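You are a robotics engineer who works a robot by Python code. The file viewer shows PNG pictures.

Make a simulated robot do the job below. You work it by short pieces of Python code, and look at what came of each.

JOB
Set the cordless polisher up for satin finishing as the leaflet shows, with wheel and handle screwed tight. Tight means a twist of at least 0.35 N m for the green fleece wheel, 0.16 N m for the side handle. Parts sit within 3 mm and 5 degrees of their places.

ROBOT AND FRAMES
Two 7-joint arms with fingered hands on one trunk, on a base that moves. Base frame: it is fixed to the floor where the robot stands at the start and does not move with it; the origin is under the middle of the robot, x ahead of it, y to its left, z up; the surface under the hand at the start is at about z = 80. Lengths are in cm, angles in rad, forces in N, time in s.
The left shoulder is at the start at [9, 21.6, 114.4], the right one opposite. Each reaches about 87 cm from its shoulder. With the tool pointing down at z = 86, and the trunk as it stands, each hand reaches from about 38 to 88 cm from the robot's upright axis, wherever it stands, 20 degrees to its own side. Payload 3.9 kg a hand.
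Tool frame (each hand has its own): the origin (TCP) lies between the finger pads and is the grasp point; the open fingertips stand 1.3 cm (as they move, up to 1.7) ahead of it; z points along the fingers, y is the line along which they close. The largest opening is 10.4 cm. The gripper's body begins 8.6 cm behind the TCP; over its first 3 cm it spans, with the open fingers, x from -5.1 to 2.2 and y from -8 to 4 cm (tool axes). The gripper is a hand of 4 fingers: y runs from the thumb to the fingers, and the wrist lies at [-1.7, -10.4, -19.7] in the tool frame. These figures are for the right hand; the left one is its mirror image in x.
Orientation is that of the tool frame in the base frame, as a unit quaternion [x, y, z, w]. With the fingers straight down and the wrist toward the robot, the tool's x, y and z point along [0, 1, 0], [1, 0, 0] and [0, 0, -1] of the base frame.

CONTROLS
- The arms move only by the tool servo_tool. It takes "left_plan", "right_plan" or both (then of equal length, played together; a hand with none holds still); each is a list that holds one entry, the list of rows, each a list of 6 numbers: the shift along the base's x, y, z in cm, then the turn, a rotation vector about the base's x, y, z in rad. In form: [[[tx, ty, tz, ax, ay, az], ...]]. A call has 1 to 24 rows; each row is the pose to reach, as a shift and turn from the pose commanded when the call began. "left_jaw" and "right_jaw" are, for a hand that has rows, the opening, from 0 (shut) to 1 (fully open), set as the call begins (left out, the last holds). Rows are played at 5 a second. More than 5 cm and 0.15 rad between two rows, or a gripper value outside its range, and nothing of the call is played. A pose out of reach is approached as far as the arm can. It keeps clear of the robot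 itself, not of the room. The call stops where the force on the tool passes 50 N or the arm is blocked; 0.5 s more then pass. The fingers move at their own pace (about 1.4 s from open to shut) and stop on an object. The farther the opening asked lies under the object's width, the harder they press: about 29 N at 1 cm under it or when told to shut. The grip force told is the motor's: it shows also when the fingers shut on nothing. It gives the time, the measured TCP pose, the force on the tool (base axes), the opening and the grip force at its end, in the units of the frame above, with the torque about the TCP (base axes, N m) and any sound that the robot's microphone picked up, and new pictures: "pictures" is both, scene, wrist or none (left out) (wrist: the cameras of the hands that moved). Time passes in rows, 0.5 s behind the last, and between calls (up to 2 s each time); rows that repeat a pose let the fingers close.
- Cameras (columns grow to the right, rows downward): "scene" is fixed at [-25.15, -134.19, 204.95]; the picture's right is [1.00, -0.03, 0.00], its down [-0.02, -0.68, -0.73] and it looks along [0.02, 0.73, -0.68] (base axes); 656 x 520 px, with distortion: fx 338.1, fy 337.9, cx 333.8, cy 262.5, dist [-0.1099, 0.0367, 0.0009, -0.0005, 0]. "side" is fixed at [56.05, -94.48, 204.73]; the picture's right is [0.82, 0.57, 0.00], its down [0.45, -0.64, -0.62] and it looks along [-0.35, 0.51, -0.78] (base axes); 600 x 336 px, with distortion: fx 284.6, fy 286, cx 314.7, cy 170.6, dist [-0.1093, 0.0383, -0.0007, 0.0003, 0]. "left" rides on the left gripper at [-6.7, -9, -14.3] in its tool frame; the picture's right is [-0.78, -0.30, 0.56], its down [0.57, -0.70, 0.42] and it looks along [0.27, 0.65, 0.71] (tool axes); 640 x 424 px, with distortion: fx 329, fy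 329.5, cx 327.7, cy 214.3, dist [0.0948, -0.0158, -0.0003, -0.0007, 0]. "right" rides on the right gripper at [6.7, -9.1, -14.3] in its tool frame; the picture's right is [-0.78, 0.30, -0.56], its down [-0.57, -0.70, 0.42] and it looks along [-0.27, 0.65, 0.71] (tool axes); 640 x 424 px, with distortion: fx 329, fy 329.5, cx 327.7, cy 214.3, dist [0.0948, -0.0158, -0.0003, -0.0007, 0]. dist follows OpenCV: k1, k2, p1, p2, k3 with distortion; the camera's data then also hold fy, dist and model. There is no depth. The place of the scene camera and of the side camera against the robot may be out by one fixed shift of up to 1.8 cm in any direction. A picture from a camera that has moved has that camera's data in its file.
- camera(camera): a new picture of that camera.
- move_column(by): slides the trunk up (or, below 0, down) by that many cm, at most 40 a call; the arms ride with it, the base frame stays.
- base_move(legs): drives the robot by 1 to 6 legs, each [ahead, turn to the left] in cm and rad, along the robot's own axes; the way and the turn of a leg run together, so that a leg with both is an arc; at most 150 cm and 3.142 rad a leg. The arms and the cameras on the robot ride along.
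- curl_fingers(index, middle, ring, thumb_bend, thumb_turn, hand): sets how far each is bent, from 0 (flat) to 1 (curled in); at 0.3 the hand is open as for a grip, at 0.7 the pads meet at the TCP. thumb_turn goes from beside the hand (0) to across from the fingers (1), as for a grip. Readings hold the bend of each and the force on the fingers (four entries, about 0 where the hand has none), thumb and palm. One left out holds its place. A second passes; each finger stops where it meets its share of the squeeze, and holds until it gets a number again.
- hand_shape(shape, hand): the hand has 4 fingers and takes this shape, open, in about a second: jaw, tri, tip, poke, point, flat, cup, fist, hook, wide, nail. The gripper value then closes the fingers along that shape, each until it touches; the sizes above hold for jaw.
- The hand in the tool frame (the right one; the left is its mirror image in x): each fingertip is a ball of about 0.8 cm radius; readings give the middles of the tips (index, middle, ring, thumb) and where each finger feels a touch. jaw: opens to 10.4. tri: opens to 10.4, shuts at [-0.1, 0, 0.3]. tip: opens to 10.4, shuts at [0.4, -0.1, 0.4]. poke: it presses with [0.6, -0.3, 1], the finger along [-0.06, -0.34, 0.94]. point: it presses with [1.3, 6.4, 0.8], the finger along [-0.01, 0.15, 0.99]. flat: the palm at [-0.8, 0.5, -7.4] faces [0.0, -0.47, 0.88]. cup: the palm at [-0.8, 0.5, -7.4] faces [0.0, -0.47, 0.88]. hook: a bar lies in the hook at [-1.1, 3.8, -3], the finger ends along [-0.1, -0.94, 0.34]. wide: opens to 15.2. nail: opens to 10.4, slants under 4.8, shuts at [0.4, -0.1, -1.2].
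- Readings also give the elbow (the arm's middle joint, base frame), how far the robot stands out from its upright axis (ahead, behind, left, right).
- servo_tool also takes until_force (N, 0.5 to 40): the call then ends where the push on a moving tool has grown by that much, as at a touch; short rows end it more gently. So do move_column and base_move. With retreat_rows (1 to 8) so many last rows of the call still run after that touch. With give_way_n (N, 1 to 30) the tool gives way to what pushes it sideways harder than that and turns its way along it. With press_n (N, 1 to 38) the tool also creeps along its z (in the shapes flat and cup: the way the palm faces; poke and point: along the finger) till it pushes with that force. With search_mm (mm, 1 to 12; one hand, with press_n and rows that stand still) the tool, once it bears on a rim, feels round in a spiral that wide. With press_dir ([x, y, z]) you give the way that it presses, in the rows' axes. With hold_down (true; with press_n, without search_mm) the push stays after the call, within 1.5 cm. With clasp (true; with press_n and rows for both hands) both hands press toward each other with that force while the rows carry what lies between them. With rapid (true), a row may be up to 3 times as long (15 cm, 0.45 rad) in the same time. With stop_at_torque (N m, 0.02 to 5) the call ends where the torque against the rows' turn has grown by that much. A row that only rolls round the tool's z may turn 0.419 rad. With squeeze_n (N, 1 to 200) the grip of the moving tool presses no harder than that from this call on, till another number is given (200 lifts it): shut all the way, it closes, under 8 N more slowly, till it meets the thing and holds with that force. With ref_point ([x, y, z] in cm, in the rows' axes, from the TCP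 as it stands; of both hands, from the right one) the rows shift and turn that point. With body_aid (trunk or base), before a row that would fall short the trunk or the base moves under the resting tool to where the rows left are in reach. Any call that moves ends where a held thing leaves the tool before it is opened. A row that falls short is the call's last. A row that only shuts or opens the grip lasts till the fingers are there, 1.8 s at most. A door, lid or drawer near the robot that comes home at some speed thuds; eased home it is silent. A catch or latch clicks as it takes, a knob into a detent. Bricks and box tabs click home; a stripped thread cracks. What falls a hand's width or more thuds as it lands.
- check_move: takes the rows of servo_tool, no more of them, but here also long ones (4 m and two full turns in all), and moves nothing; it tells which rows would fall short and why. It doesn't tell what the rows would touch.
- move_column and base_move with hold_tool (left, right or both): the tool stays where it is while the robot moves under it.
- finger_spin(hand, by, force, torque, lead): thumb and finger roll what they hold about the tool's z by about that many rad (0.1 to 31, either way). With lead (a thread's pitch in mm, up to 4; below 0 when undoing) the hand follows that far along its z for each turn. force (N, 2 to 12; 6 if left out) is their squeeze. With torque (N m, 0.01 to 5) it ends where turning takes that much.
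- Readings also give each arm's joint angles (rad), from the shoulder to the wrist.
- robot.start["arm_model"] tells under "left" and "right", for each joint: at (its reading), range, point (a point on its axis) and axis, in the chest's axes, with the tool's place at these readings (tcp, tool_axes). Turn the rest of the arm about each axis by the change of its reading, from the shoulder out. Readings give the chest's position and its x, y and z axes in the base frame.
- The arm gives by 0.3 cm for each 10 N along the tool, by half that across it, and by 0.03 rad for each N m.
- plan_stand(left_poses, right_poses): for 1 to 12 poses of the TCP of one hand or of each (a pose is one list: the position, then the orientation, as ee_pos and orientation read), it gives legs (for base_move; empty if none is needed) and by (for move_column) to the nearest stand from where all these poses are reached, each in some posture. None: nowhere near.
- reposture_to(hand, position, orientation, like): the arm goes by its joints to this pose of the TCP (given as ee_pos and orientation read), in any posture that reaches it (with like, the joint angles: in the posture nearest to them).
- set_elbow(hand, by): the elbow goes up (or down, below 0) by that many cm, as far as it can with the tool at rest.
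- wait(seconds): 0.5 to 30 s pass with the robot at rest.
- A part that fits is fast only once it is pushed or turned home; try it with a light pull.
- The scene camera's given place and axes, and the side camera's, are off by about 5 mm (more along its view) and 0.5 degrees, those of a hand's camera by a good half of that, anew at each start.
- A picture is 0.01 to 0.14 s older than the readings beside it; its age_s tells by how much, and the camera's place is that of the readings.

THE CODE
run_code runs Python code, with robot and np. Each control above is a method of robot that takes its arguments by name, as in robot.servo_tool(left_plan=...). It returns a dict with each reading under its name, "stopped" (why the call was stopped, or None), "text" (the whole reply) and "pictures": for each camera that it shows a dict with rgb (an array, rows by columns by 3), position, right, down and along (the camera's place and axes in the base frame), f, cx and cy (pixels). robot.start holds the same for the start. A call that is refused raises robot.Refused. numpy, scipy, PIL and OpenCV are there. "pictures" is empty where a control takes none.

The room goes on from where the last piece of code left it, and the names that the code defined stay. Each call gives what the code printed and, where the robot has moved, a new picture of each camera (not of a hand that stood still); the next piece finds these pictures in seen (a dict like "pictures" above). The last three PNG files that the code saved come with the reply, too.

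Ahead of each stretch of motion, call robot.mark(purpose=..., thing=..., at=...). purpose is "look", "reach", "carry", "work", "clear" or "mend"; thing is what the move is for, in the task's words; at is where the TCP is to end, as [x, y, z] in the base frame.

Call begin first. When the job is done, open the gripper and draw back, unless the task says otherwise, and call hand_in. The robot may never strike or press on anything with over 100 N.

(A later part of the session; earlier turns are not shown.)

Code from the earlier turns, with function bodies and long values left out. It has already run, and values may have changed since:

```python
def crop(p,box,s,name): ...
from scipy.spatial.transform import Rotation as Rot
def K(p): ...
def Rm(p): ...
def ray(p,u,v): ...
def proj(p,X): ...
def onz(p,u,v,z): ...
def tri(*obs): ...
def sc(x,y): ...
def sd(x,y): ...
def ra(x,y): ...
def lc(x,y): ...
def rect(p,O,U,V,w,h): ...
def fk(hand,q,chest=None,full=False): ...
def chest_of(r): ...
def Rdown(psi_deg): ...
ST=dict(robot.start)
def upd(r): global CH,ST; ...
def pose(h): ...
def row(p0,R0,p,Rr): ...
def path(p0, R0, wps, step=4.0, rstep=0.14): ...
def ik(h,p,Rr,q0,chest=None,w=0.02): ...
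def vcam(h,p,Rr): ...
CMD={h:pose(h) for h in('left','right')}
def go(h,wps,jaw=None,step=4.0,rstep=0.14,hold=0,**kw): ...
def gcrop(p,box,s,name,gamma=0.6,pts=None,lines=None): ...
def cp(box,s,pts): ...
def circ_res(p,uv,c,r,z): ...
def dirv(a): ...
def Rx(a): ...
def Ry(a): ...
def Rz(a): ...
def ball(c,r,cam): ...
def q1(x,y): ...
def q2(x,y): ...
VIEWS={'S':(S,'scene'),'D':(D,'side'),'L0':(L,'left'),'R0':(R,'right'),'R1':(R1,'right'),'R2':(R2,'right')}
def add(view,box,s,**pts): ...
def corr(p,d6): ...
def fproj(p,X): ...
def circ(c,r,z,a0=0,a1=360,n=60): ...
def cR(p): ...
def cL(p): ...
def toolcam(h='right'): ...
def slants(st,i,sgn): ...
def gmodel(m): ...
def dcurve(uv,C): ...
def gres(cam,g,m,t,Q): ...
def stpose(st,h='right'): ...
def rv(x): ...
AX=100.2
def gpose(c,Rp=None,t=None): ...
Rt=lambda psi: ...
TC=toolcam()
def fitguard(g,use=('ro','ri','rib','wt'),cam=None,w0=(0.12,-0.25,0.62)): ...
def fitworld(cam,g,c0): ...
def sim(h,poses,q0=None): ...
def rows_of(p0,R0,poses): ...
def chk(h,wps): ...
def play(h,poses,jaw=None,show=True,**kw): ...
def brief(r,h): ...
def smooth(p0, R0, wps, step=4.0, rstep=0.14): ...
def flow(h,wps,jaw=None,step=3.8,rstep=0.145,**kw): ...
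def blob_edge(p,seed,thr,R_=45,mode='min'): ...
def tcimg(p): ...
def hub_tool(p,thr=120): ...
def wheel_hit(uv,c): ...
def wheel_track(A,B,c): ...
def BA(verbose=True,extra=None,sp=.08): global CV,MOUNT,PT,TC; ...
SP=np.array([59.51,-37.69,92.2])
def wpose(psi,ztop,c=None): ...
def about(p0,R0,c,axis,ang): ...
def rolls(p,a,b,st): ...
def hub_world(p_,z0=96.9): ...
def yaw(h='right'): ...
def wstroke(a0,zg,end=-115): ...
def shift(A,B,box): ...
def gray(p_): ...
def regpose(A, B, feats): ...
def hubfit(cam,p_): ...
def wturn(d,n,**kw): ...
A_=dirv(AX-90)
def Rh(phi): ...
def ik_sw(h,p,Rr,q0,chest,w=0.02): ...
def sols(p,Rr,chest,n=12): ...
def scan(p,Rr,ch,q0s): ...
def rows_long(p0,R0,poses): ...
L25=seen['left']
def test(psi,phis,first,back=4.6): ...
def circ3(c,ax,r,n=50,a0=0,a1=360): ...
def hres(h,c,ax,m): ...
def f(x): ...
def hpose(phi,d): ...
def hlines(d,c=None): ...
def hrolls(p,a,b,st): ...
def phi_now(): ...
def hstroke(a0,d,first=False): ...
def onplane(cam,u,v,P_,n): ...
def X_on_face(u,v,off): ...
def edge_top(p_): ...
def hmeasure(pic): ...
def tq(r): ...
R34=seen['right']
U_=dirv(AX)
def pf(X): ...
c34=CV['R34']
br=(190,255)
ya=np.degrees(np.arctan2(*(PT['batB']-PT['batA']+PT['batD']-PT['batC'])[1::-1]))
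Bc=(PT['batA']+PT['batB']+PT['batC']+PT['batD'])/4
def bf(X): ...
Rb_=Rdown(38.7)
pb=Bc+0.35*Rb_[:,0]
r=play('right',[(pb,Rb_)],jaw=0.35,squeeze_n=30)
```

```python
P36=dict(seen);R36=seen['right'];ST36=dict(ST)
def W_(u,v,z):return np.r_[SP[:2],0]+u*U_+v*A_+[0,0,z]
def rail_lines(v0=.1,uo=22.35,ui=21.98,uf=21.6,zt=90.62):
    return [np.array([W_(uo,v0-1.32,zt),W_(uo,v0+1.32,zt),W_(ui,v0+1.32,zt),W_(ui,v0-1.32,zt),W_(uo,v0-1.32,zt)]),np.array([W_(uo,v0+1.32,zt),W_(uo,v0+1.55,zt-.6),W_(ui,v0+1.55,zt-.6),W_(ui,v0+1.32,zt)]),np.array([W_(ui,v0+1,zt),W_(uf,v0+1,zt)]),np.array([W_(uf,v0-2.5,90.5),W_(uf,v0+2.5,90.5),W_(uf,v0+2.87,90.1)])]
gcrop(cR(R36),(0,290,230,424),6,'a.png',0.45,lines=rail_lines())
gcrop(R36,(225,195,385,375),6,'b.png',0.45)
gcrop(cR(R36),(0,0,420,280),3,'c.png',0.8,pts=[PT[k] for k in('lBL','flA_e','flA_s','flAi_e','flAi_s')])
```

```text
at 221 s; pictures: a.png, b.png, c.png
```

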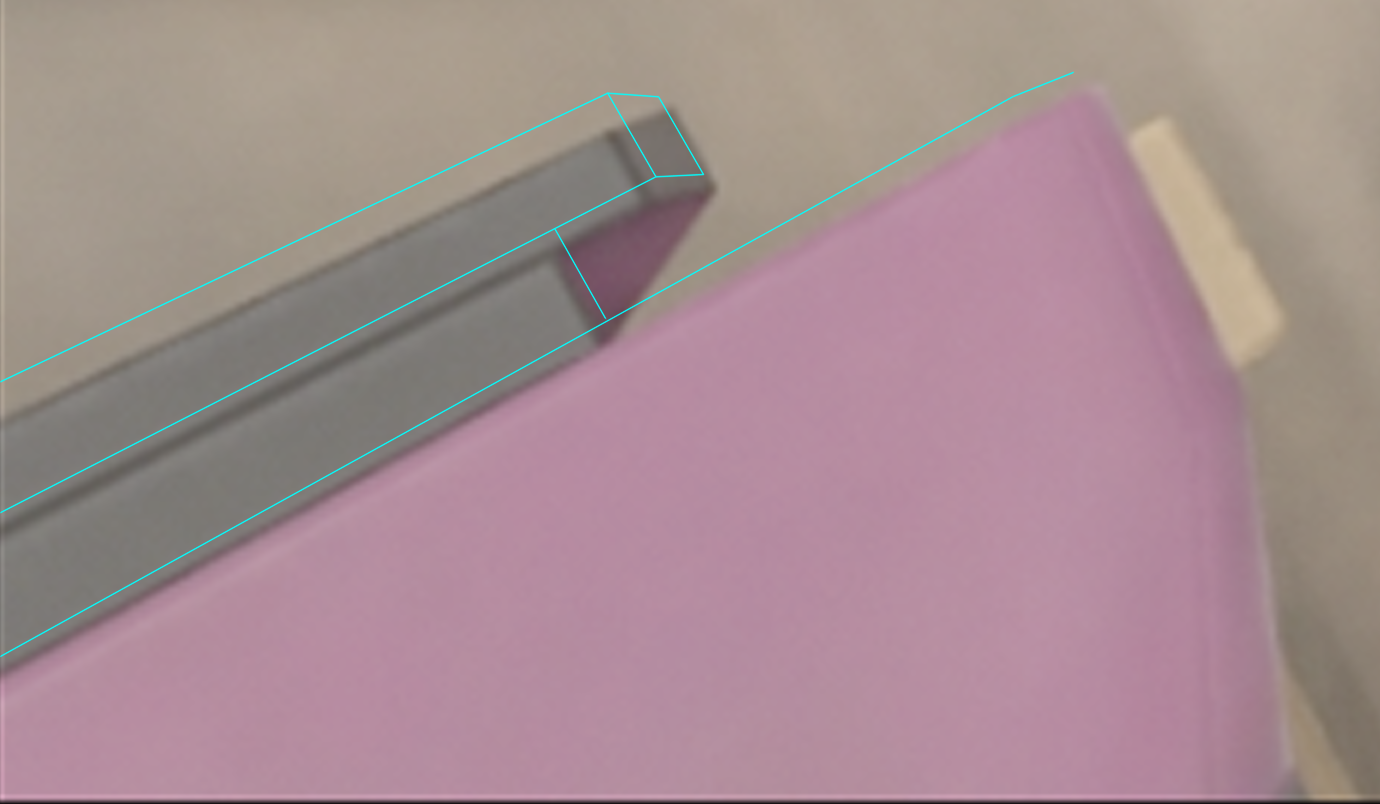

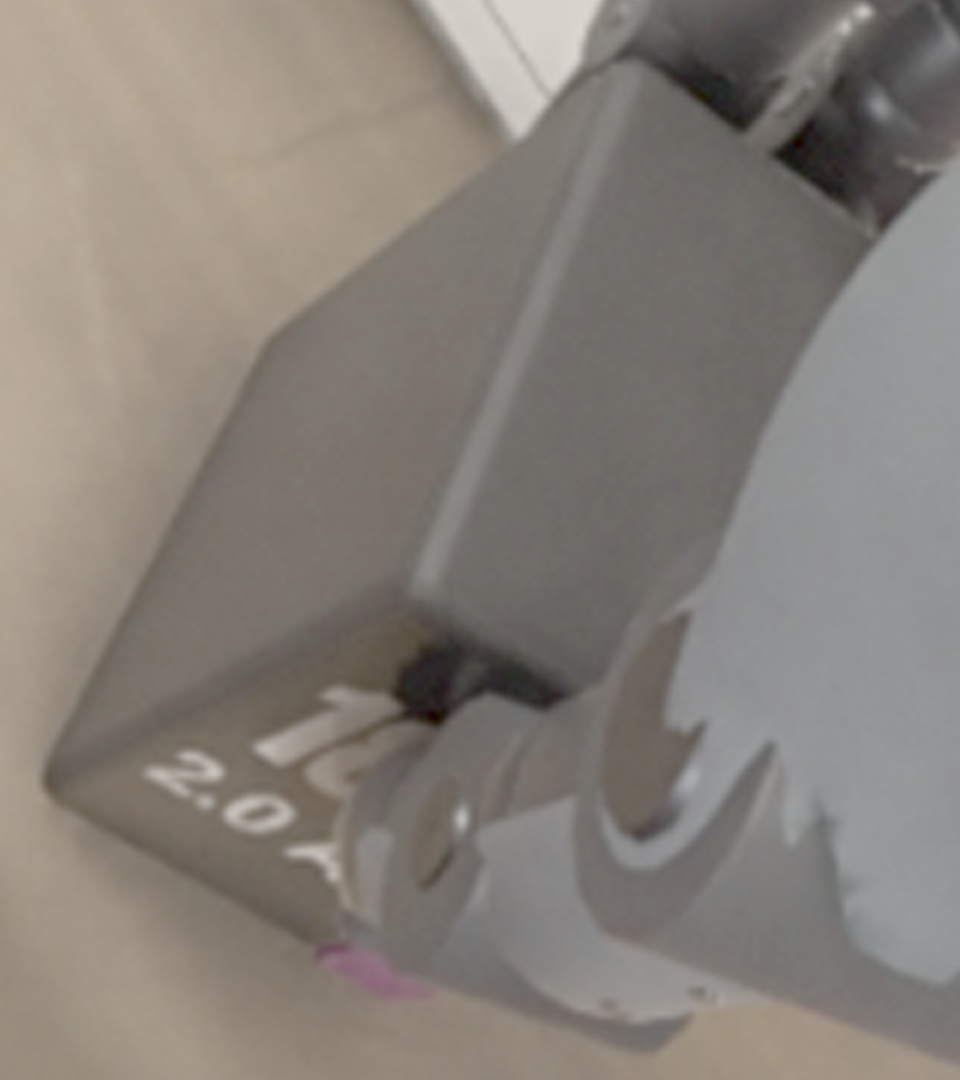

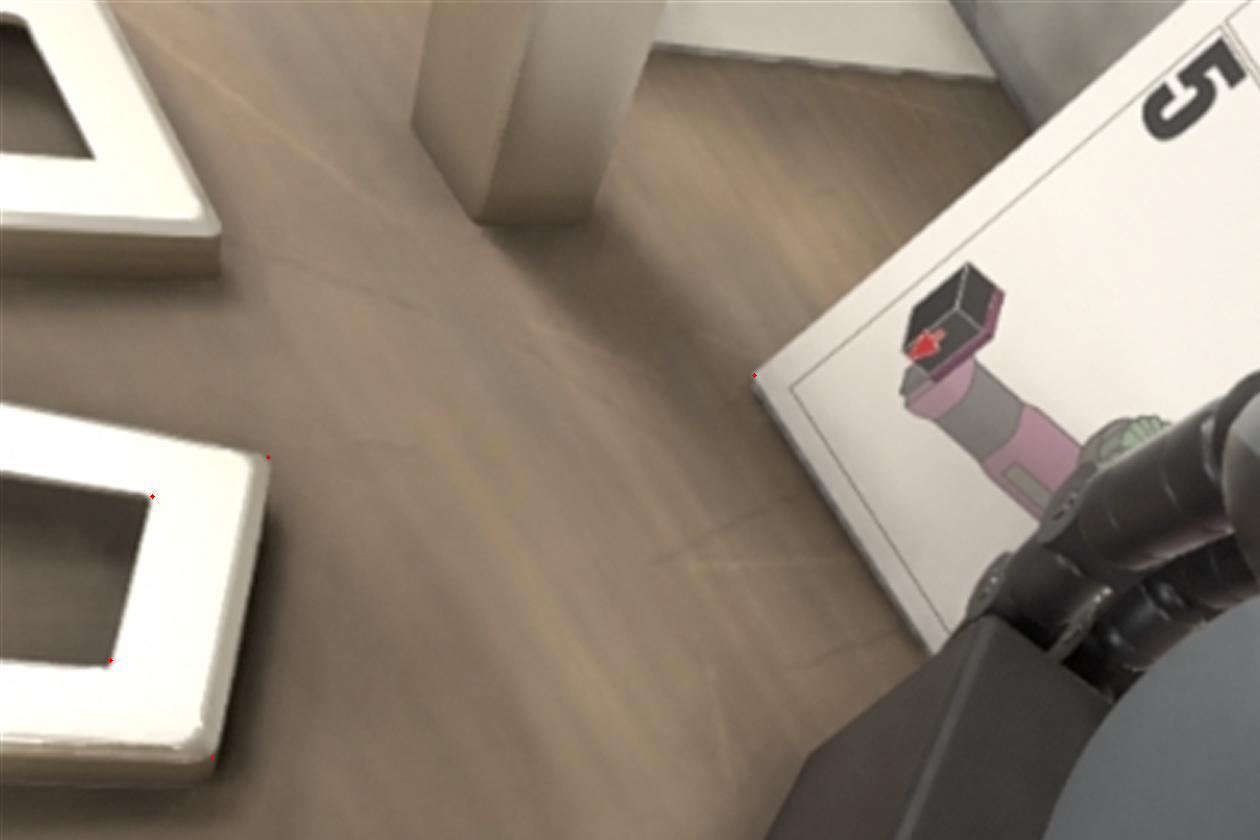

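```python
VIEWS.update(R36=(R36,'right'))
add('R36',(0,0),3,lBL=(753,377),flAi_e=(152,497),flAi_s=(109,665),flA_e=(268,457),flA_s=(212,758))
add('R36',(0,290),6,rTO=(612,133),rTF2=(673,107),stF=(560,252),rbF=(1170,117))
add('R34',br,9,rTO=(448,235),rTF2=(425,222),stF=(490,280),rbF=(392,60))
add('R36',(225,195),6,batC=(418,597),batD=(628,58),batCb=(47,785),batDb=(268,340))
BA(['batA','batB','batC','batD','batCb','batDb','rTO','rTF2','stF','rbF'])
for k in('rTO','rTF2','stF','rbF','rTF','stN','bRN','bRF'):print(k,pf(PT[k]))
c36=CV['R36'];c34=CV['R34']
for nm,xy in(('outer',(0,423)),('outer',(612,133)),('inner',(0,523)),('inner',(640,210)),('foot',(0,675)),('foot',(605,347)),('foot',(1000,137))):
    print(nm,[pf(onz(c36,*cp((0,290),6,xy),z)).round(2) for z in(90.4,90.6)])
for nm,xy in(('bot near',(165,728)),('bot far',(212,385)),('cham far',(425,222)),('cham near',(390,605)),('top far',(448,235)),('top near',(425,560))):
    print(nm,[pf(onplane(c34,*cp(br,9,xy),SP+u*U_,U_)).round(2) for u in(22.2,22.25,22.3)])
print(c36['position']-cR(R36)['position'],c34['position']-cR(R34)['position'],ST['right_ee_pos'],CMD['right'][0])
```

```text
cost 123.46233725493576 275
scene [ 0.01  0.02 -0.2 ] [ 0.26 -0.22 -0.1 ]
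side [0.1  0.01 0.18] [ 0.26 -0.14  0.01]
left [ 0.09  0.09 -0.07] [-0.09 -0.01  0.03]
right [0.12 0.38 0.06] [ 0.06 -0.03 -0.02]
shift [ 0.4   0.09 -0.12] right sig [0.05 0.05 0.08] [0.08 0.08 0.07]
batA [ 66.5  -20.21  87.57] [0.07 0.05 0.11] {'L0': 0.6, 'R0': 0.2, 'R6': 0.3, 'R34': 0.3}
batB [ 70.96 -16.62  87.61] [0.08 0.06 0.11] {'L0': 0.8, 'R0': 0.1, 'R6': 0.5, 'R34': 0.3}
batC [ 63.75 -16.86  87.56] [0.07 0.05 0.11] {'L0': 0.5, 'R0': 0.7, 'R6': 1.0, 'R34': 1.0, 'R36': 0.9}
batCb [ 63.84 -16.86  80.1 ] [0.08 0.05 0.18] {'R34': 0.4, 'L0': 0.3, 'R36': 0.2}
batD [ 68.09 -13.3   87.47] [0.08 0.06 0.11] {'L0': 0.5, 'R0': 0.6, 'R6': 0.3, 'R34': 0.7, 'R36': 0.6}
batDb [ 68.2  -13.26  79.86] [0.1  0.06 0.16] {'R34': 0.5, 'L0': 0.5, 'R36': 0.7}
rTF2 [ 57.25 -15.4   89.97] [0.05 0.05 0.12] {'R36': 0.0, 'R34': 0.0}
rTO [ 56.99 -15.51  90.42] [0.05 0.05 0.12] {'R36': 0.1, 'R34': 0.5}
rbF [ 60.23 -15.79  86.16] [0.07 0.05 0.15] {'R36': 0.0, 'R34': 0.1}
stF [ 56.74 -15.89  90.52] [0.05 0.05 0.12] {'R36': 0.1, 'R34': 0.3}
rTO [22.28  1.45 90.42]
rTF2 [22.33  1.72 89.97]
stF [21.95  1.13 90.52]
rbF [21.42  4.59 86.16]
rTF [22.36  1.7  90.04]
stN [21.9  -0.83 90.32]
bRN [21.95 -4.83 80.9 ]
bRF [22.08  4.9  81.44]
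outer [array([22.31, -0.21, 90.4 ]), array([22.28, -0.2 , 90.6 ])]
outer [array([22.28,  1.45, 90.4 ]), array([22.25,  1.42, 90.6 ])]
inner [array([22.02, -0.3 , 90.4 ]), array([22. , -0.3, 90.6])]
inner [array([21.96,  1.41, 90.4 ]), array([21.94,  1.38, 90.6 ])]
foot [array([21.6 , -0.44, 90.4 ]), array([21.58, -0.43, 90.6 ])]
foot [array([21.57,  1.13, 90.4 ]), array([21.55,  1.1 , 90.6 ])]
foot [array([21.52,  2.56, 90.4 ]), array([21.51,  2.5 , 90.6 ])]
bot near [array([22.2 , -1.34, 83.87]), array([22.25, -1.36, 84.04]), array([22.3 , -1.39, 84.21])]
bot far [array([22.2 ,  1.81, 84.06]), array([22.25,  1.76, 84.23]), array([22.3 ,  1.72, 84.4 ])]
cham far [array([22.2 ,  1.84, 89.6 ]), array([22.25,  1.8 , 89.74]), array([22.3 ,  1.75, 89.88])]
cham near [array([22.2 , -1.31, 89.53]), array([22.25, -1.34, 89.67]), array([22.3 , -1.37, 89.81])]
top far [array([22.2 ,  1.56, 90.17]), array([22.25,  1.52, 90.31]), array([22.3 ,  1.48, 90.44])]
top near [array([22.2 , -1.1 , 90.23]), array([22.25, -1.13, 90.37]), array([22.3 , -1.16, 90.5 ])]
[0.01 0.04 0.04] [ 0.   -0.03 -0.02] [67.09, -16.33, 85.87] [ 67.12 -16.46  85.8 ]
at 221 s; pictures: none, as the robot has not moved
```

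```python
# battery frame: X along width, Y toward black back, Z up, origin at top centre
Bc=(PT['batA']+PT['batB']+PT['batC']+PT['batD'])/4
ya=np.degrees(np.arctan2(*(PT['batB']-PT['batA']+PT['batD']-PT['batC'])[1::-1]));Qb0=Rz(ya)
BM={k:Qb0.T@(PT[k]-Bc) for k in('batA','batB','batC','batD','batCb','batDb')};print(ya,BM)
def tool_from_cam(c):
    Q=Rm(c).T@Rm(TC);return c['position']-Q@TC['position'],Q
p36,Q36=tool_from_cam(c36);print(p36)
tb=Q36.T@(Bc-p36);Qb=Q36.T@Qb0;print(tb,np.degrees(Rot.from_matrix(Qb@np.array([[0,1,0],[1,0,0],[0,0,-1.]])).as_rotvec()))
AXT=99.4
def bpose(ztop,du=0,dv=0):
    Qt=Rz(AXT-90)@Qb.T;c=W_(21.62+2.19+du,0.2+dv,ztop);return c-Qt@tb,Qt
CMD['right']=(CMD['right'][0]+[0,0.1,0.05],CMD['right'][1]);p0,R0=CMD['right']
ph_,Rh_=bpose(98.9)
robot.mark(purpose='carry',thing='battery',at=bpose(91.4)[0].round(1).tolist())
w_=[(p0+[0,0,1.2],R0),(p0+[-.3,.2,6],R0),(p0+[-3,1.5,11.5],Rdown(30)),(ph_+[3,-.5,1],Rdown(14)),(ph_,Rh_)]
print(chk('right',w_+[bpose(91)]))
r=flow('right',w_,step=2.2)
print(r['right_fingertips'],ph_)
```

```text
39.125034799845146 {'batA': array([-2.82, -2.16,  0.02]), 'batB': array([ 2.9 , -2.19,  0.06]), 'batC': array([-2.85,  2.16,  0.01]), 'batD': array([ 2.77,  2.19, -0.08]), 'batCb': array([-2.77,  2.11, -7.45]), 'batDb': array([ 2.87,  2.15, -7.69])}
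[ 66.93 -16.49  85.92]
[-0.46  0.15 -1.63] [ 0.09  0.16 -0.23]
every row is in reach
rows 10
{'clock': 223.3, 'stopped': None, 'ee_pos': [55.25, -13.87, 97.34], 'force': [0.1, 0.0, -3.4], 'wrist_torque': [0.01, -0.02, 0.04], 'opening': 4.55, 'grasp_force': 27.4, 'finger forces': [14.0, 12.7, 0.0, 0.0, 26.9, 0.1], 'joint angles': [0.874, 1.206, -1.107, 2.218, 0.681, -1.145, 1.19], 'elbow': [24.98, -45.71, 118.52]}
  yaw 9.3 z [0.012, -0.005, -1.0]
  | right_touch: [[1.03, 2.92, 0.41], [-1.13, 2.91, 0.4], -, [0.02, -2.86, 0.27]]
  | right joints allow a turn about the tool's z of: [1.92, -3.665]
[[0.97, 3.28, 0.39], [-1.07, 3.43, 0.36], [-3.03, -0.45, -6.5], [-0.09, -3.49, 0.33]] [ 55.27 -13.8   97.27]
at 223 s; pictures: scene, right, side
```

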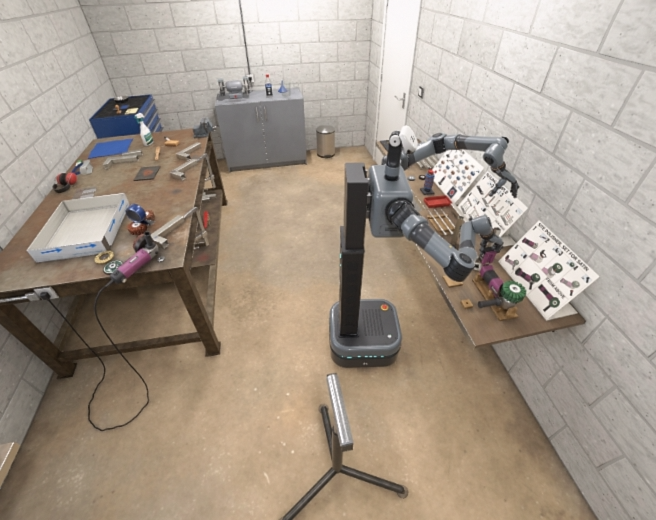

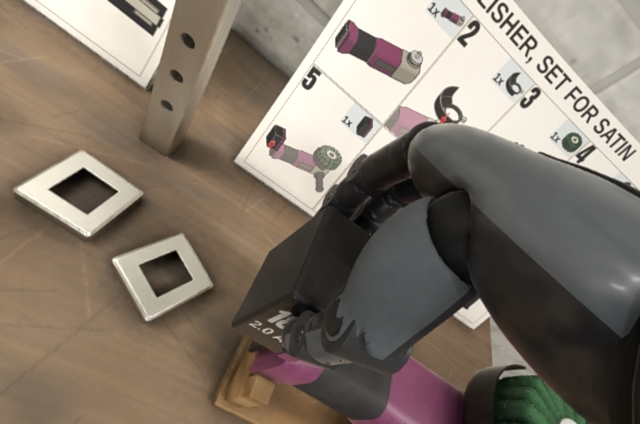

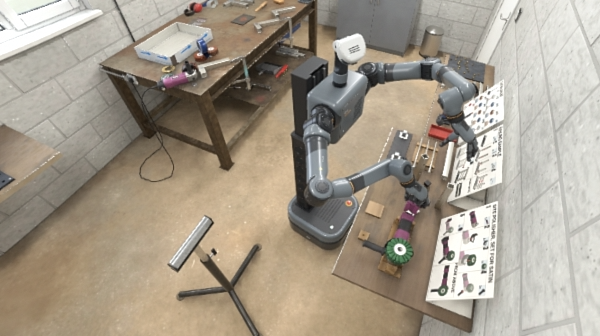

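```python
P37=dict(seen);R37=seen['right'];ST37=dict(ST)
gcrop(R37,(225,195,385,395),5.5,'a.png',0.45)
gcrop(cR(R37),(200,310,340,424),9,'b.png',0.5,lines=rail_lines(.17,22.29,21.98,21.57,90.45)+[np.array([W_(21.57,.17-2.87,90.1),W_(21.57,.17-2.87,84.5)]),np.array([W_(22.29,.17-1.55,89.9),W_(22.29,.17-1.55,84.3)])],pts=[PT['bRN'],PT['rb1']])
gcrop(cR(R37),(0,130,260,330),5,'c.png',0.8,pts=[PT[k] for k in('lBL','flA_e','flA_s','flAi_e','flAi_s','flAi_w','flA_w','flA_n')])
for nm,bx in(('2.0',(246,316,274,340)),('18',(262,305,292,325))):print(nm,shift(R36,R37,bx))
```

```text
2.0 (array([-0.71,  0.14]), 0.967)
18 (array([0.41, 0.12]), 0.919)
at 223 s; pictures: a.png, b.png, c.png
```

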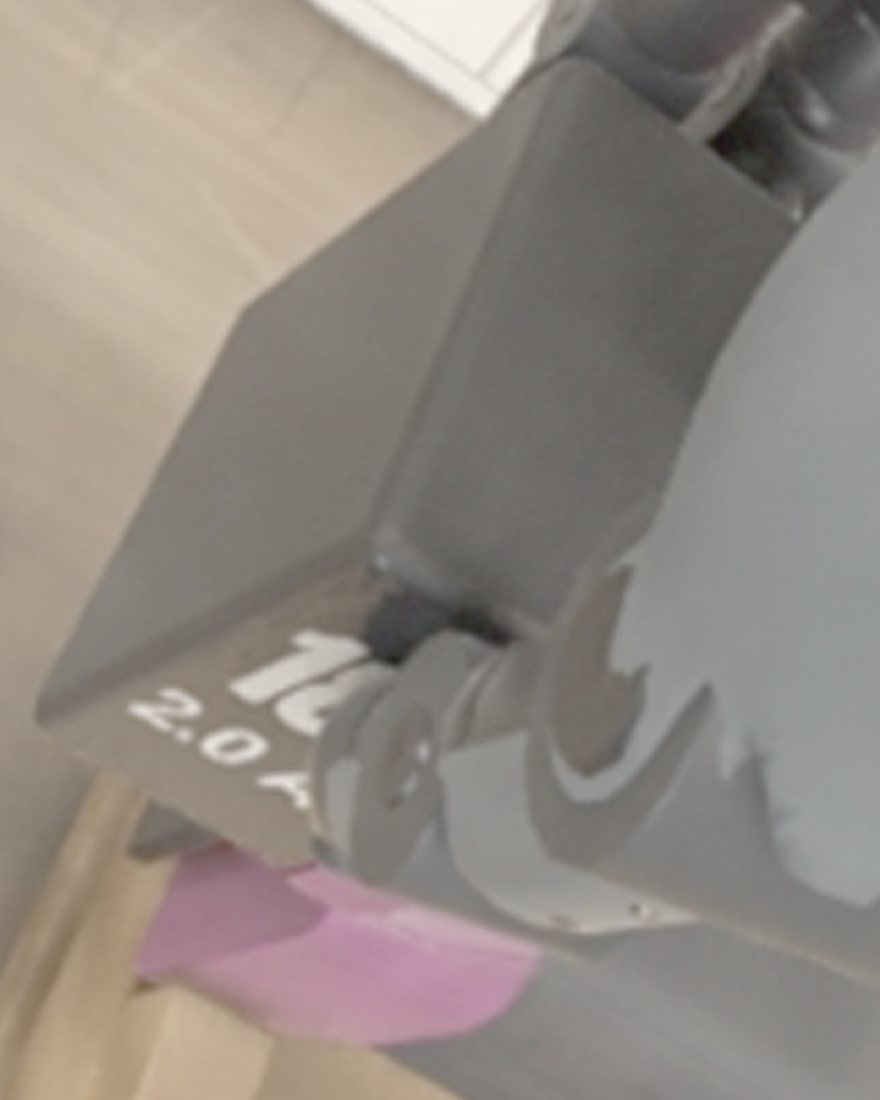

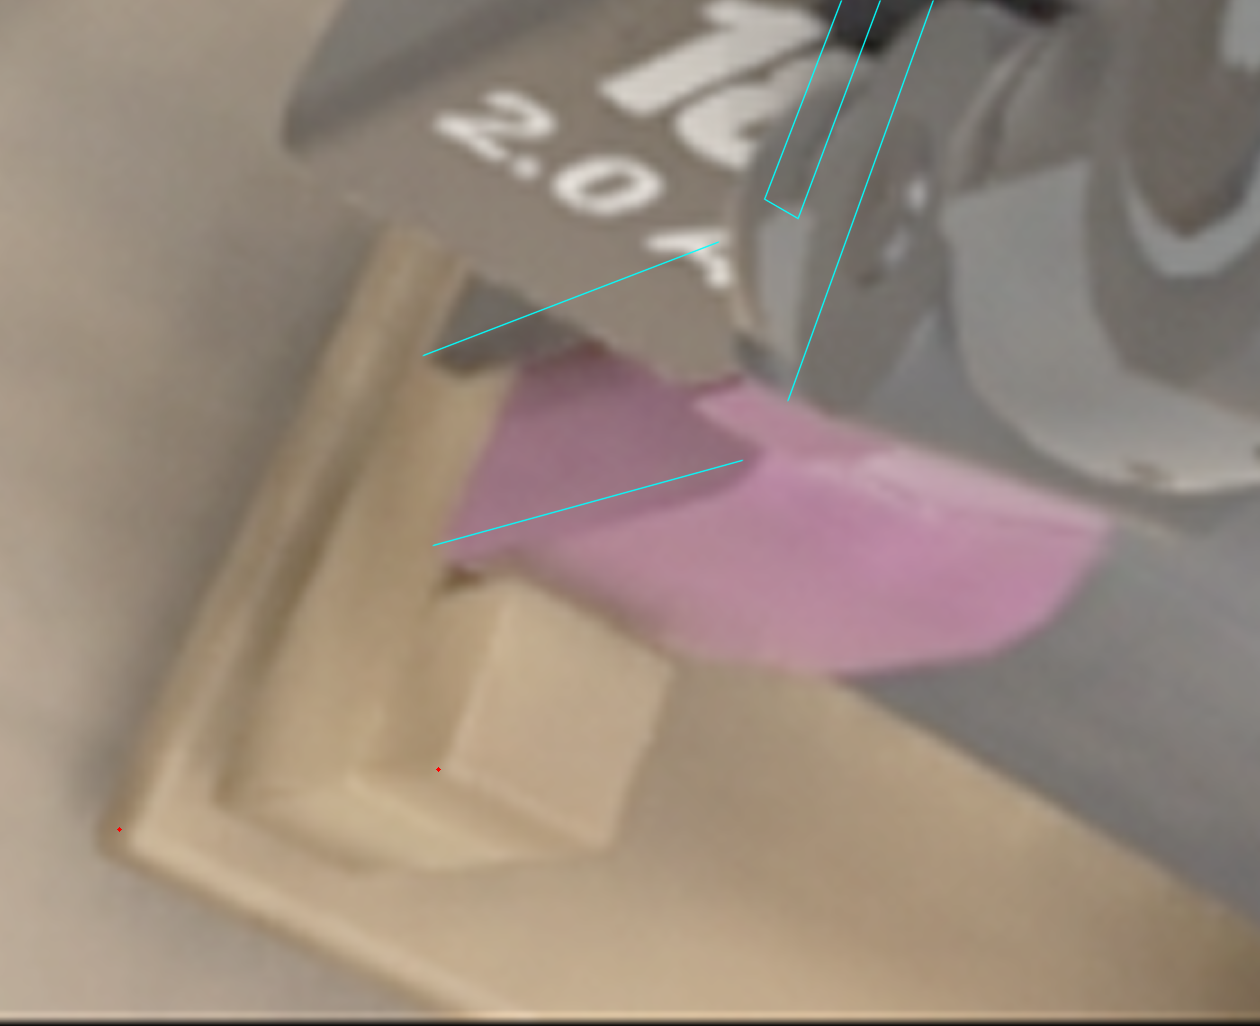

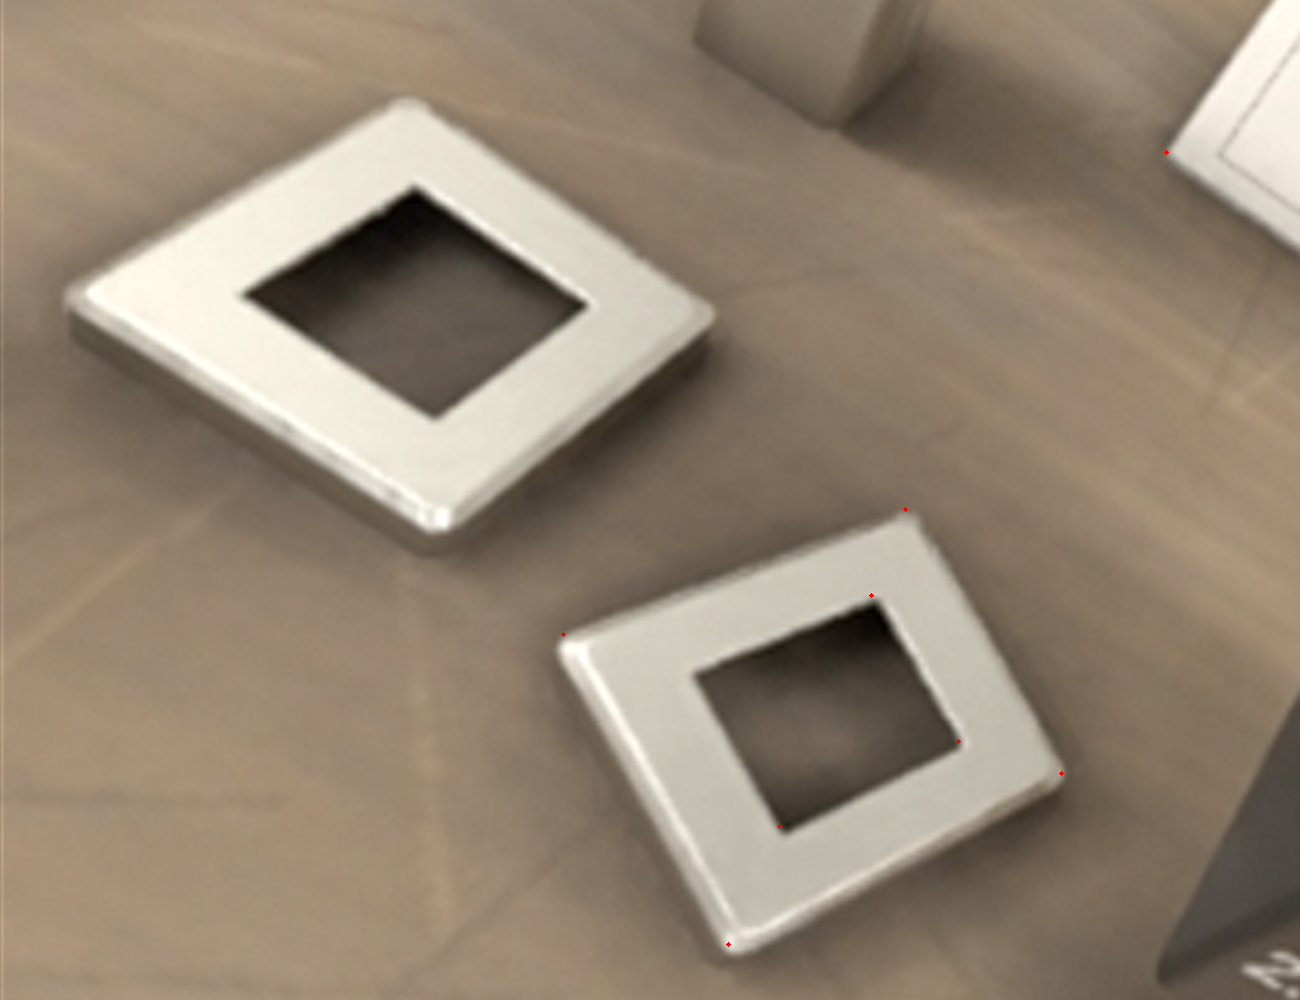

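```python
VIEWS.update(R37=(R37,'right'))
add('R37',(0,130),5,lBL=(1168,156),flAi_e=(877,599),flAi_s=(963,746),flAi_w=(784,834),flA_e=(909,512),flA_s=(1065,777),flA_w=(733,953))
add('R37',(200,310),9,bRN=(130,845),rb1=(450,770),rb2=(672,660),rBN=(425,357))
add('R34',br,9,rBN=(165,728))
BA(['rBN','rb1','rb2'])
p36,Q36=tool_from_cam(CV['R36']);Bc=(PT['batA']+PT['batB']+PT['batC']+PT['batD'])/4
tb=Q36.T@(Bc-p36);Qb=Q36.T@Qb0
p37,Q37=tool_from_cam(CV['R37']);print(p37,ST['right_ee_pos'],CMD['right'][0],np.degrees(Rot.from_matrix(Q37@CMD['right'][1].T).as_rotvec()))
for nm,x_ in(('face bottom centre',[0,-2.19,-7.5]),('face top centre',[0,-2.19,0])):print(nm,pf(p37+Q37@(tb+Qb@np.array(x_))))
for k in('rTO','rTF2','stF','rBN'):print(k,pf(PT[k]))
```

```text
cost 128.8296108362774 295
scene [ 0.01  0.02 -0.2 ] [ 0.26 -0.22 -0.1 ]
side [0.1  0.01 0.19] [ 0.25 -0.13  0.01]
left [ 0.1   0.08 -0.09] [-0.07 -0.01  0.05]
right [0.12 0.38 0.05] [ 0.07 -0.04 -0.03]
shift [ 0.4   0.1  -0.14] right sig [0.05 0.05 0.08] [0.08 0.08 0.07]
rBN [ 54.11 -15.89  84.59] [0.11 0.1  0.36] {'R37': 0.3, 'R34': 0.3}
rb1 [ 51.35 -17.41  86.27] [0.04 0.04 0.11] {'R34': 0.3, 'R0': 0.3, 'R37': 0.4}
rb2 [ 52.85 -18.44  86.6 ] [0.09 0.12 0.33] {'R34': 0.2, 'R37': 0.1}
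[ 55.04 -13.79  97.32] [55.25, -13.87, 97.34] [ 55.27 -13.8   97.27] [ 0.19 -0.54  0.13]
face bottom centre [21.68  0.01 91.46]
face top centre [21.67 -0.07 98.96]
rTO [22.27  1.43 90.44]
rTF2 [22.32  1.71 89.99]
stF [21.94  1.12 90.54]
rBN [22.42 -1.46 84.59]
at 223 s; pictures: none, as the robot has not moved
```

```python
print(CMD['right'][0], pose('right')[0])
print(bpose(98.9)[0], pf(CMD['right'][0]))
r=robot.camera(camera='right')
print(r.keys())
from PIL import Image
Image.fromarray(r['pictures']['right']['rgb']).resize((1280,848),Image.LANCZOS).save('a.png')
```

```text
[ 55.27 -13.8   97.27] [ 55.25 -13.87  97.34]
[ 55.28 -13.8   97.26] [24.27  0.06 97.27]
dict_keys(['stopped', 'text', 'taken', 'pictures'])
at 223 s; pictures: a.png
```

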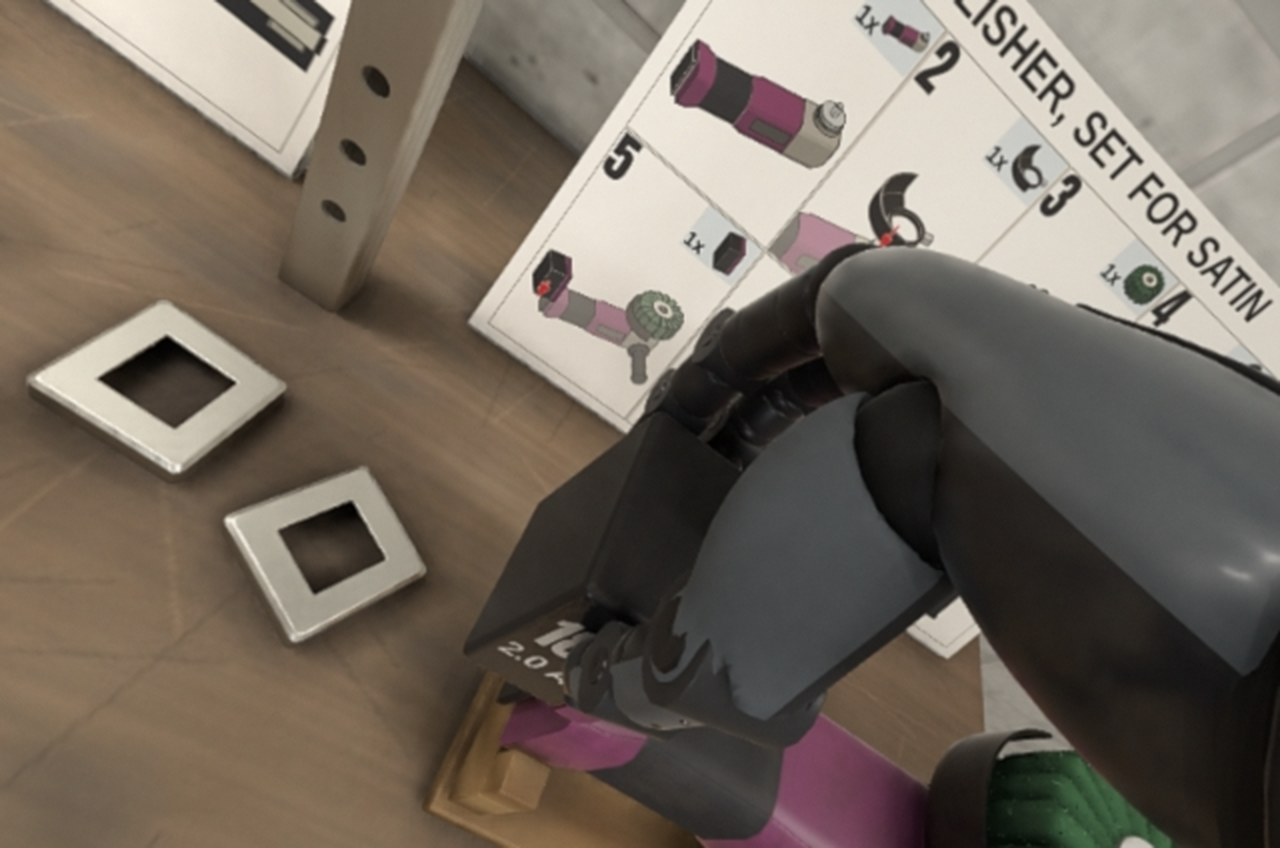

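```python
L=robot.camera(camera='left')['pictures']['left']
S=robot.camera(camera='side')['pictures']['side']
C=robot.camera(camera='scene')['pictures']['scene']
Image.fromarray(L['rgb']).resize((1280,848),Image.LANCZOS).save('a.png')
u,v=proj(S,[W_(22,0,90)])[0];gcrop(S,(u-45,v-35,u+45,v+35),10,'b.png',0.7)
u,v=proj(C,[W_(22,0,90)])[0];gcrop(C,(u-45,v-35,u+45,v+35),10,'c.png',0.7)
```

```text
at 223 s; pictures: a.png, b.png, c.png
```

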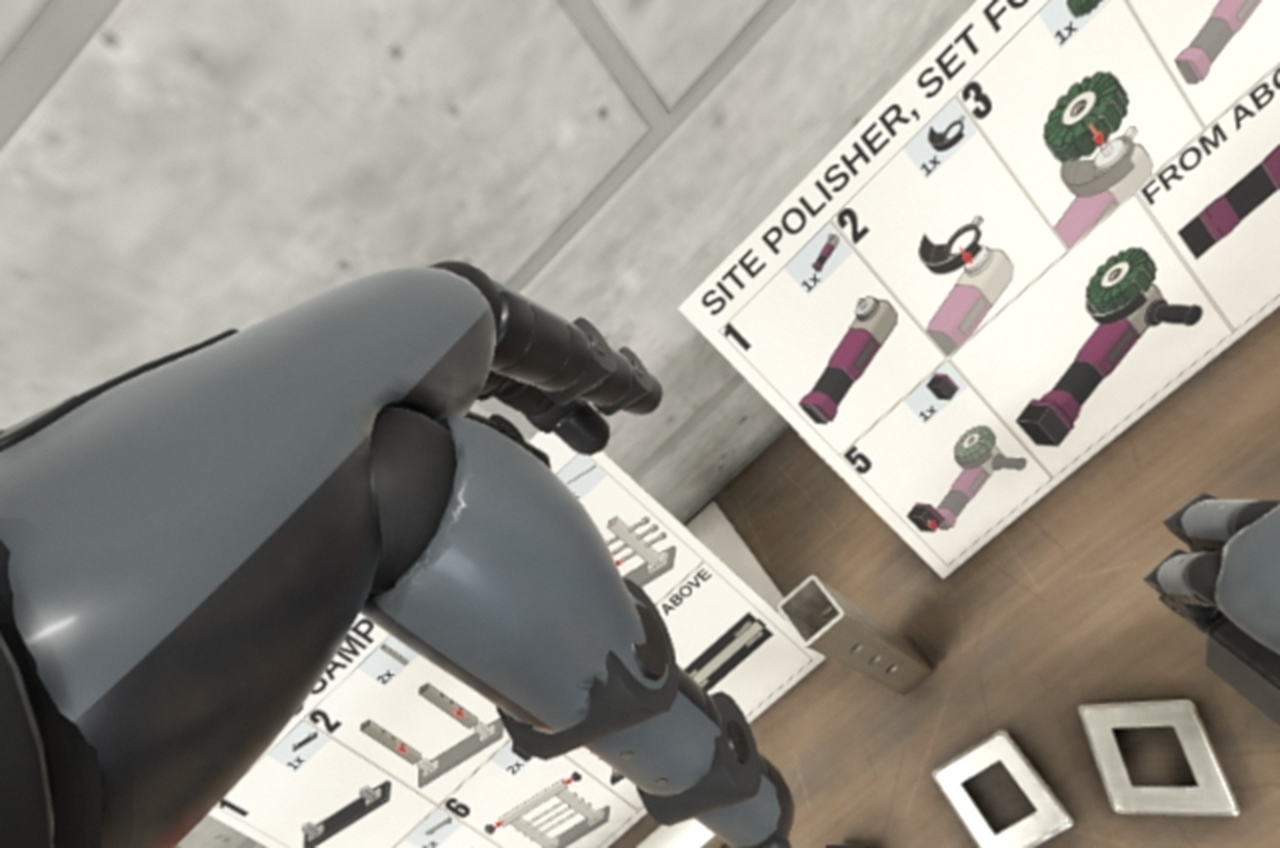

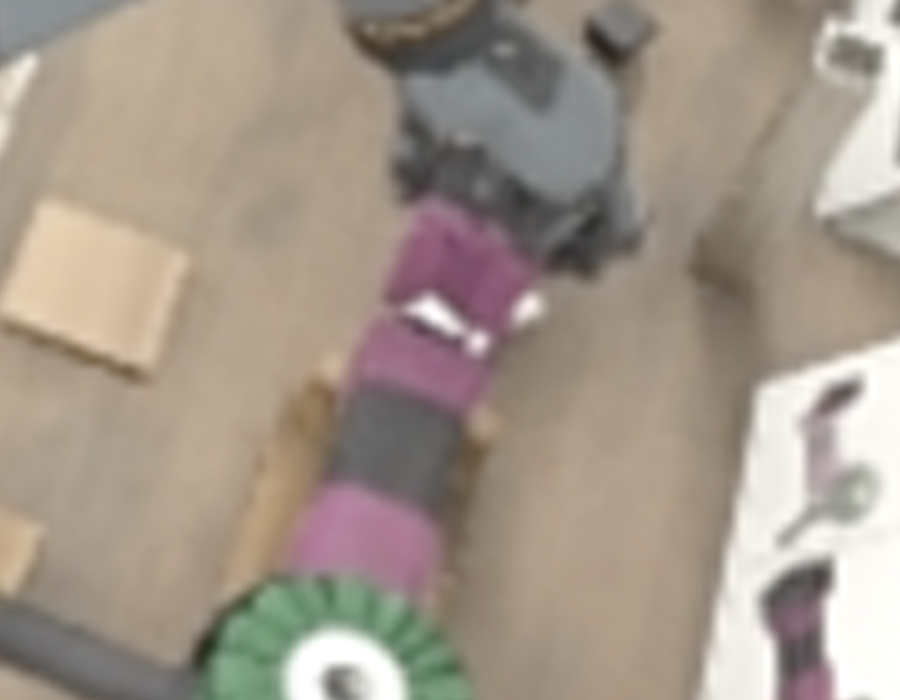

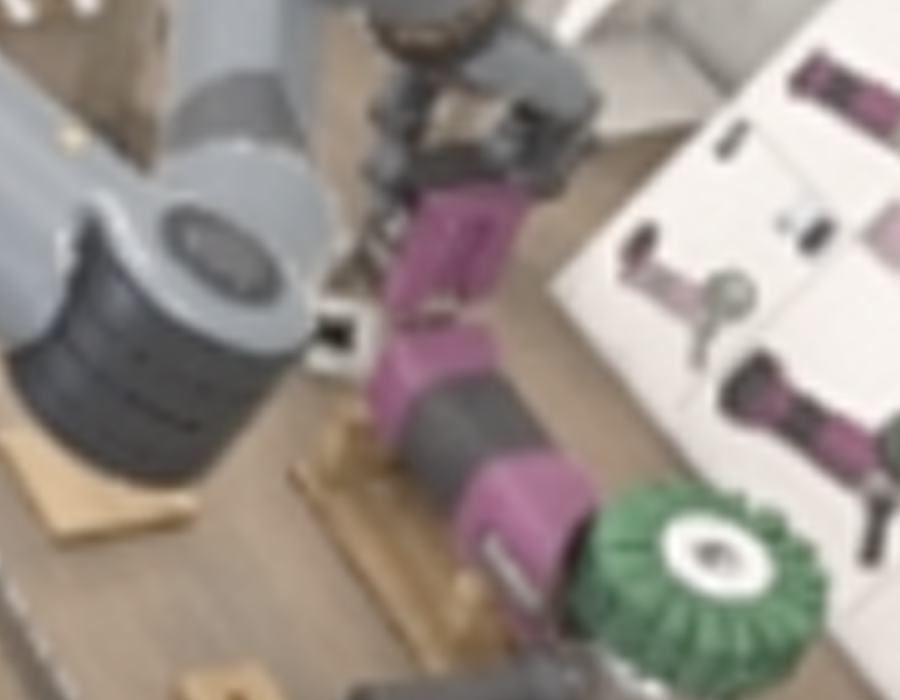

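```python
DU,DV=-0.05,0.1
robot.mark(purpose='carry',thing='battery',at=[float(x) for x in bpose(91.4,DU,DV)[0]])
zs=[98.6,98.3,98.0,97.7,97.4,97.1,96.7,96.3,95.8,95.2,94.6,94.0,93.4,92.8]
r=play('right',[bpose(z,DU,DV) for z in zs],until_force=4)
print(r['text'])
print(pf(pose('right')[0]), pf(bpose(92.8,DU,DV)[0]))
```

```text
{'clock': 226.9, 'stopped': "stopped in row 14 (right hand): the force on the tool changed by as much as was asked; the commanded pose now lies on the row's line, as far along as the tool got", 'ee_pos': [55.43, -13.94, 91.83], 'force': [0.0, 2.1, -7.0], 'wrist_torque': [-0.01, 0.03, -0.04], 'opening': 4.56, 'grasp_force': 27.9, 'finger forces': [14.1, 13.2, 0.0, 0.0, 27.0, 0.0], 'joint angles': [0.791, 1.14, -1.161, 2.131, 0.546, -1.075, 1.203], 'elbow': [24.6, -45.08, 115.9]}
  yaw 9.6 z [0.005, -0.004, -1.0]
  | right_touch: [[1.04, 2.97, 0.46], [-1.16, 2.86, 0.39], -, [0.04, -2.9, 0.3]]
  | right joints allow a turn about the tool's z of: [1.92, -3.84]
clock: 226.9
left_ee_pos: [60.63, 0.49, 121.23]
left_orientation: [0.707, 0.707, -0.001, 0.0]
left_force: [-1.1, 0.5, 0.7]
left_wrist_torque: [0.01, -0.01, 0.01]
left_opening: 10.35
left_grasp_force: 0.0
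left_shape: jaw
left_bend: [0.3, 0.3, 0.3, 0.3, 0.98]
left_finger forces: [0.0, 0.0, 0.0, 0.1, 0.1, 0.0]
left_fingertips: [[-1.08, 5.89, 0.36], [1.09, 6.02, 0.43], [3.55, 6.03, 0.04], [-0.05, -5.98, 0.11]]
left_joint angles: [1.696, 0.82, -1.084, 1.433, -1.888, 1.515, -2.183]
left_elbow: [34.91, 32.08, 133.22]
right_ee_pos: [55.43, -13.94, 91.83]
right_orientation: [0.646, 0.764, 0.0, 0.003]
right_force: [0.0, 2.1, -7.0]
right_wrist_torque: [-0.01, 0.03, -0.04]
right_opening: 4.56
right_grasp_force: 27.9
right_shape: tri
right_bend: [0.5, 0.5, 1.0, 0.57, 1.0]
right_finger forces: [14.1, 13.2, 0.0, 0.0, 27.0, 0.0]
right_fingertips: [[0.97, 3.28, 0.39], [-1.07, 3.43, 0.36], [-3.03, -0.45, -6.5], [-0.06, -3.49, 0.29]]
right_touch: [[1.04, 2.97, 0.46], [-1.16, 2.86, 0.39], -, [0.04, -2.9, 0.3]]
right_joint angles: [0.791, 1.14, -1.161, 2.131, 0.546, -1.075, 1.203]
right_elbow: [24.6, -45.08, 115.9]
right joints allow a turn about the tool's z of: [1.92, -3.84]
trunk travel left (down, up): [-68.1, 25.9]
robot x, y, heading: [-0.03, -0.05, 0.002]
stands out: [68.5, 23.5, 39.0, 51.5]
chest position: [0.11, 0.01, 122.83]
chest axes: [[1.0, 0.0002, -0.0007], [-0.0002, 1.0, -0.0003], [0.0007, 0.0003, 1.0]]
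stopped in row 14 (right hand): the force on the tool changed by as much as was asked; the commanded pose now lies on the row's line, as far along as the tool got
[24.1   0.19 91.83] [24.21  0.17 91.16]
at 227 s; pictures: scene, right, side
```

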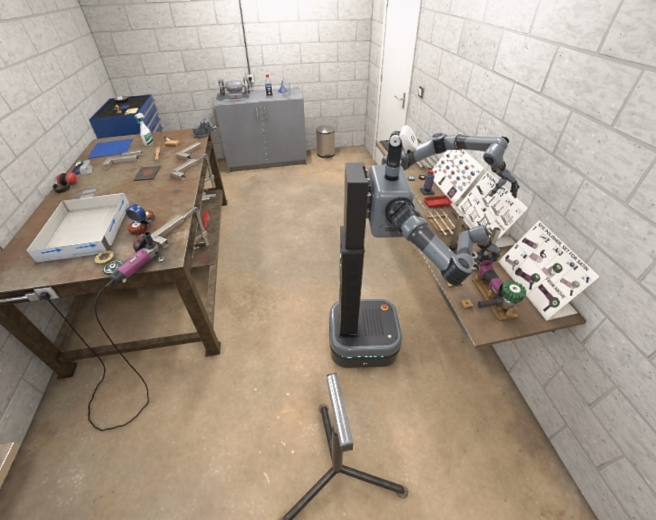

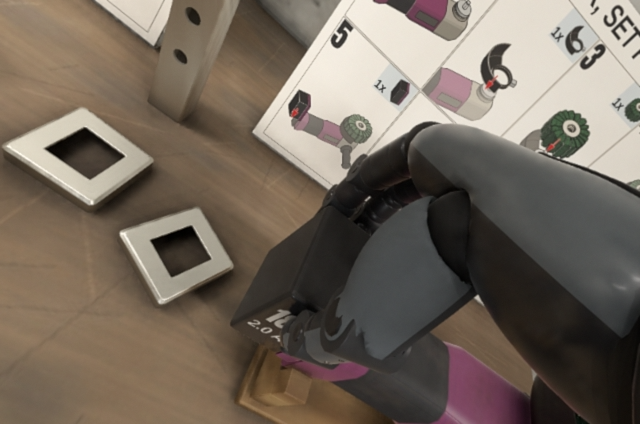

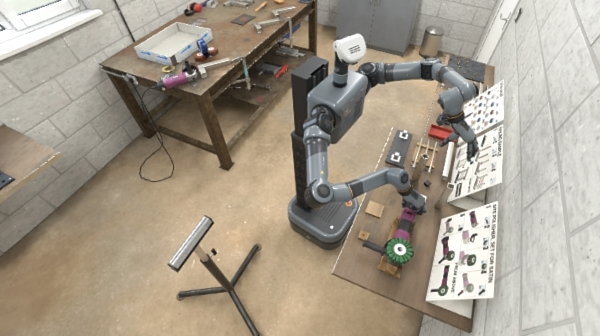

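```python
R38=seen['right'];S=seen['side'];C=seen['scene']
gcrop(R38,(200,270,420,424),5,'a.png',0.55)
u,v=proj(S,[W_(22,0,90)])[0];gcrop(S,(u-45,v-35,u+45,v+35),10,'b.png',0.7)
u,v=proj(C,[W_(22,0,90)])[0];gcrop(C,(u-45,v-35,u+45,v+35),10,'c.png',0.7)
print(shift(R37,R38,(235,290,290,340)) if True else '')
```

```text
(array([-1.36, -0.91]), 0.981)
at 227 s; pictures: a.png, b.png, c.png
```

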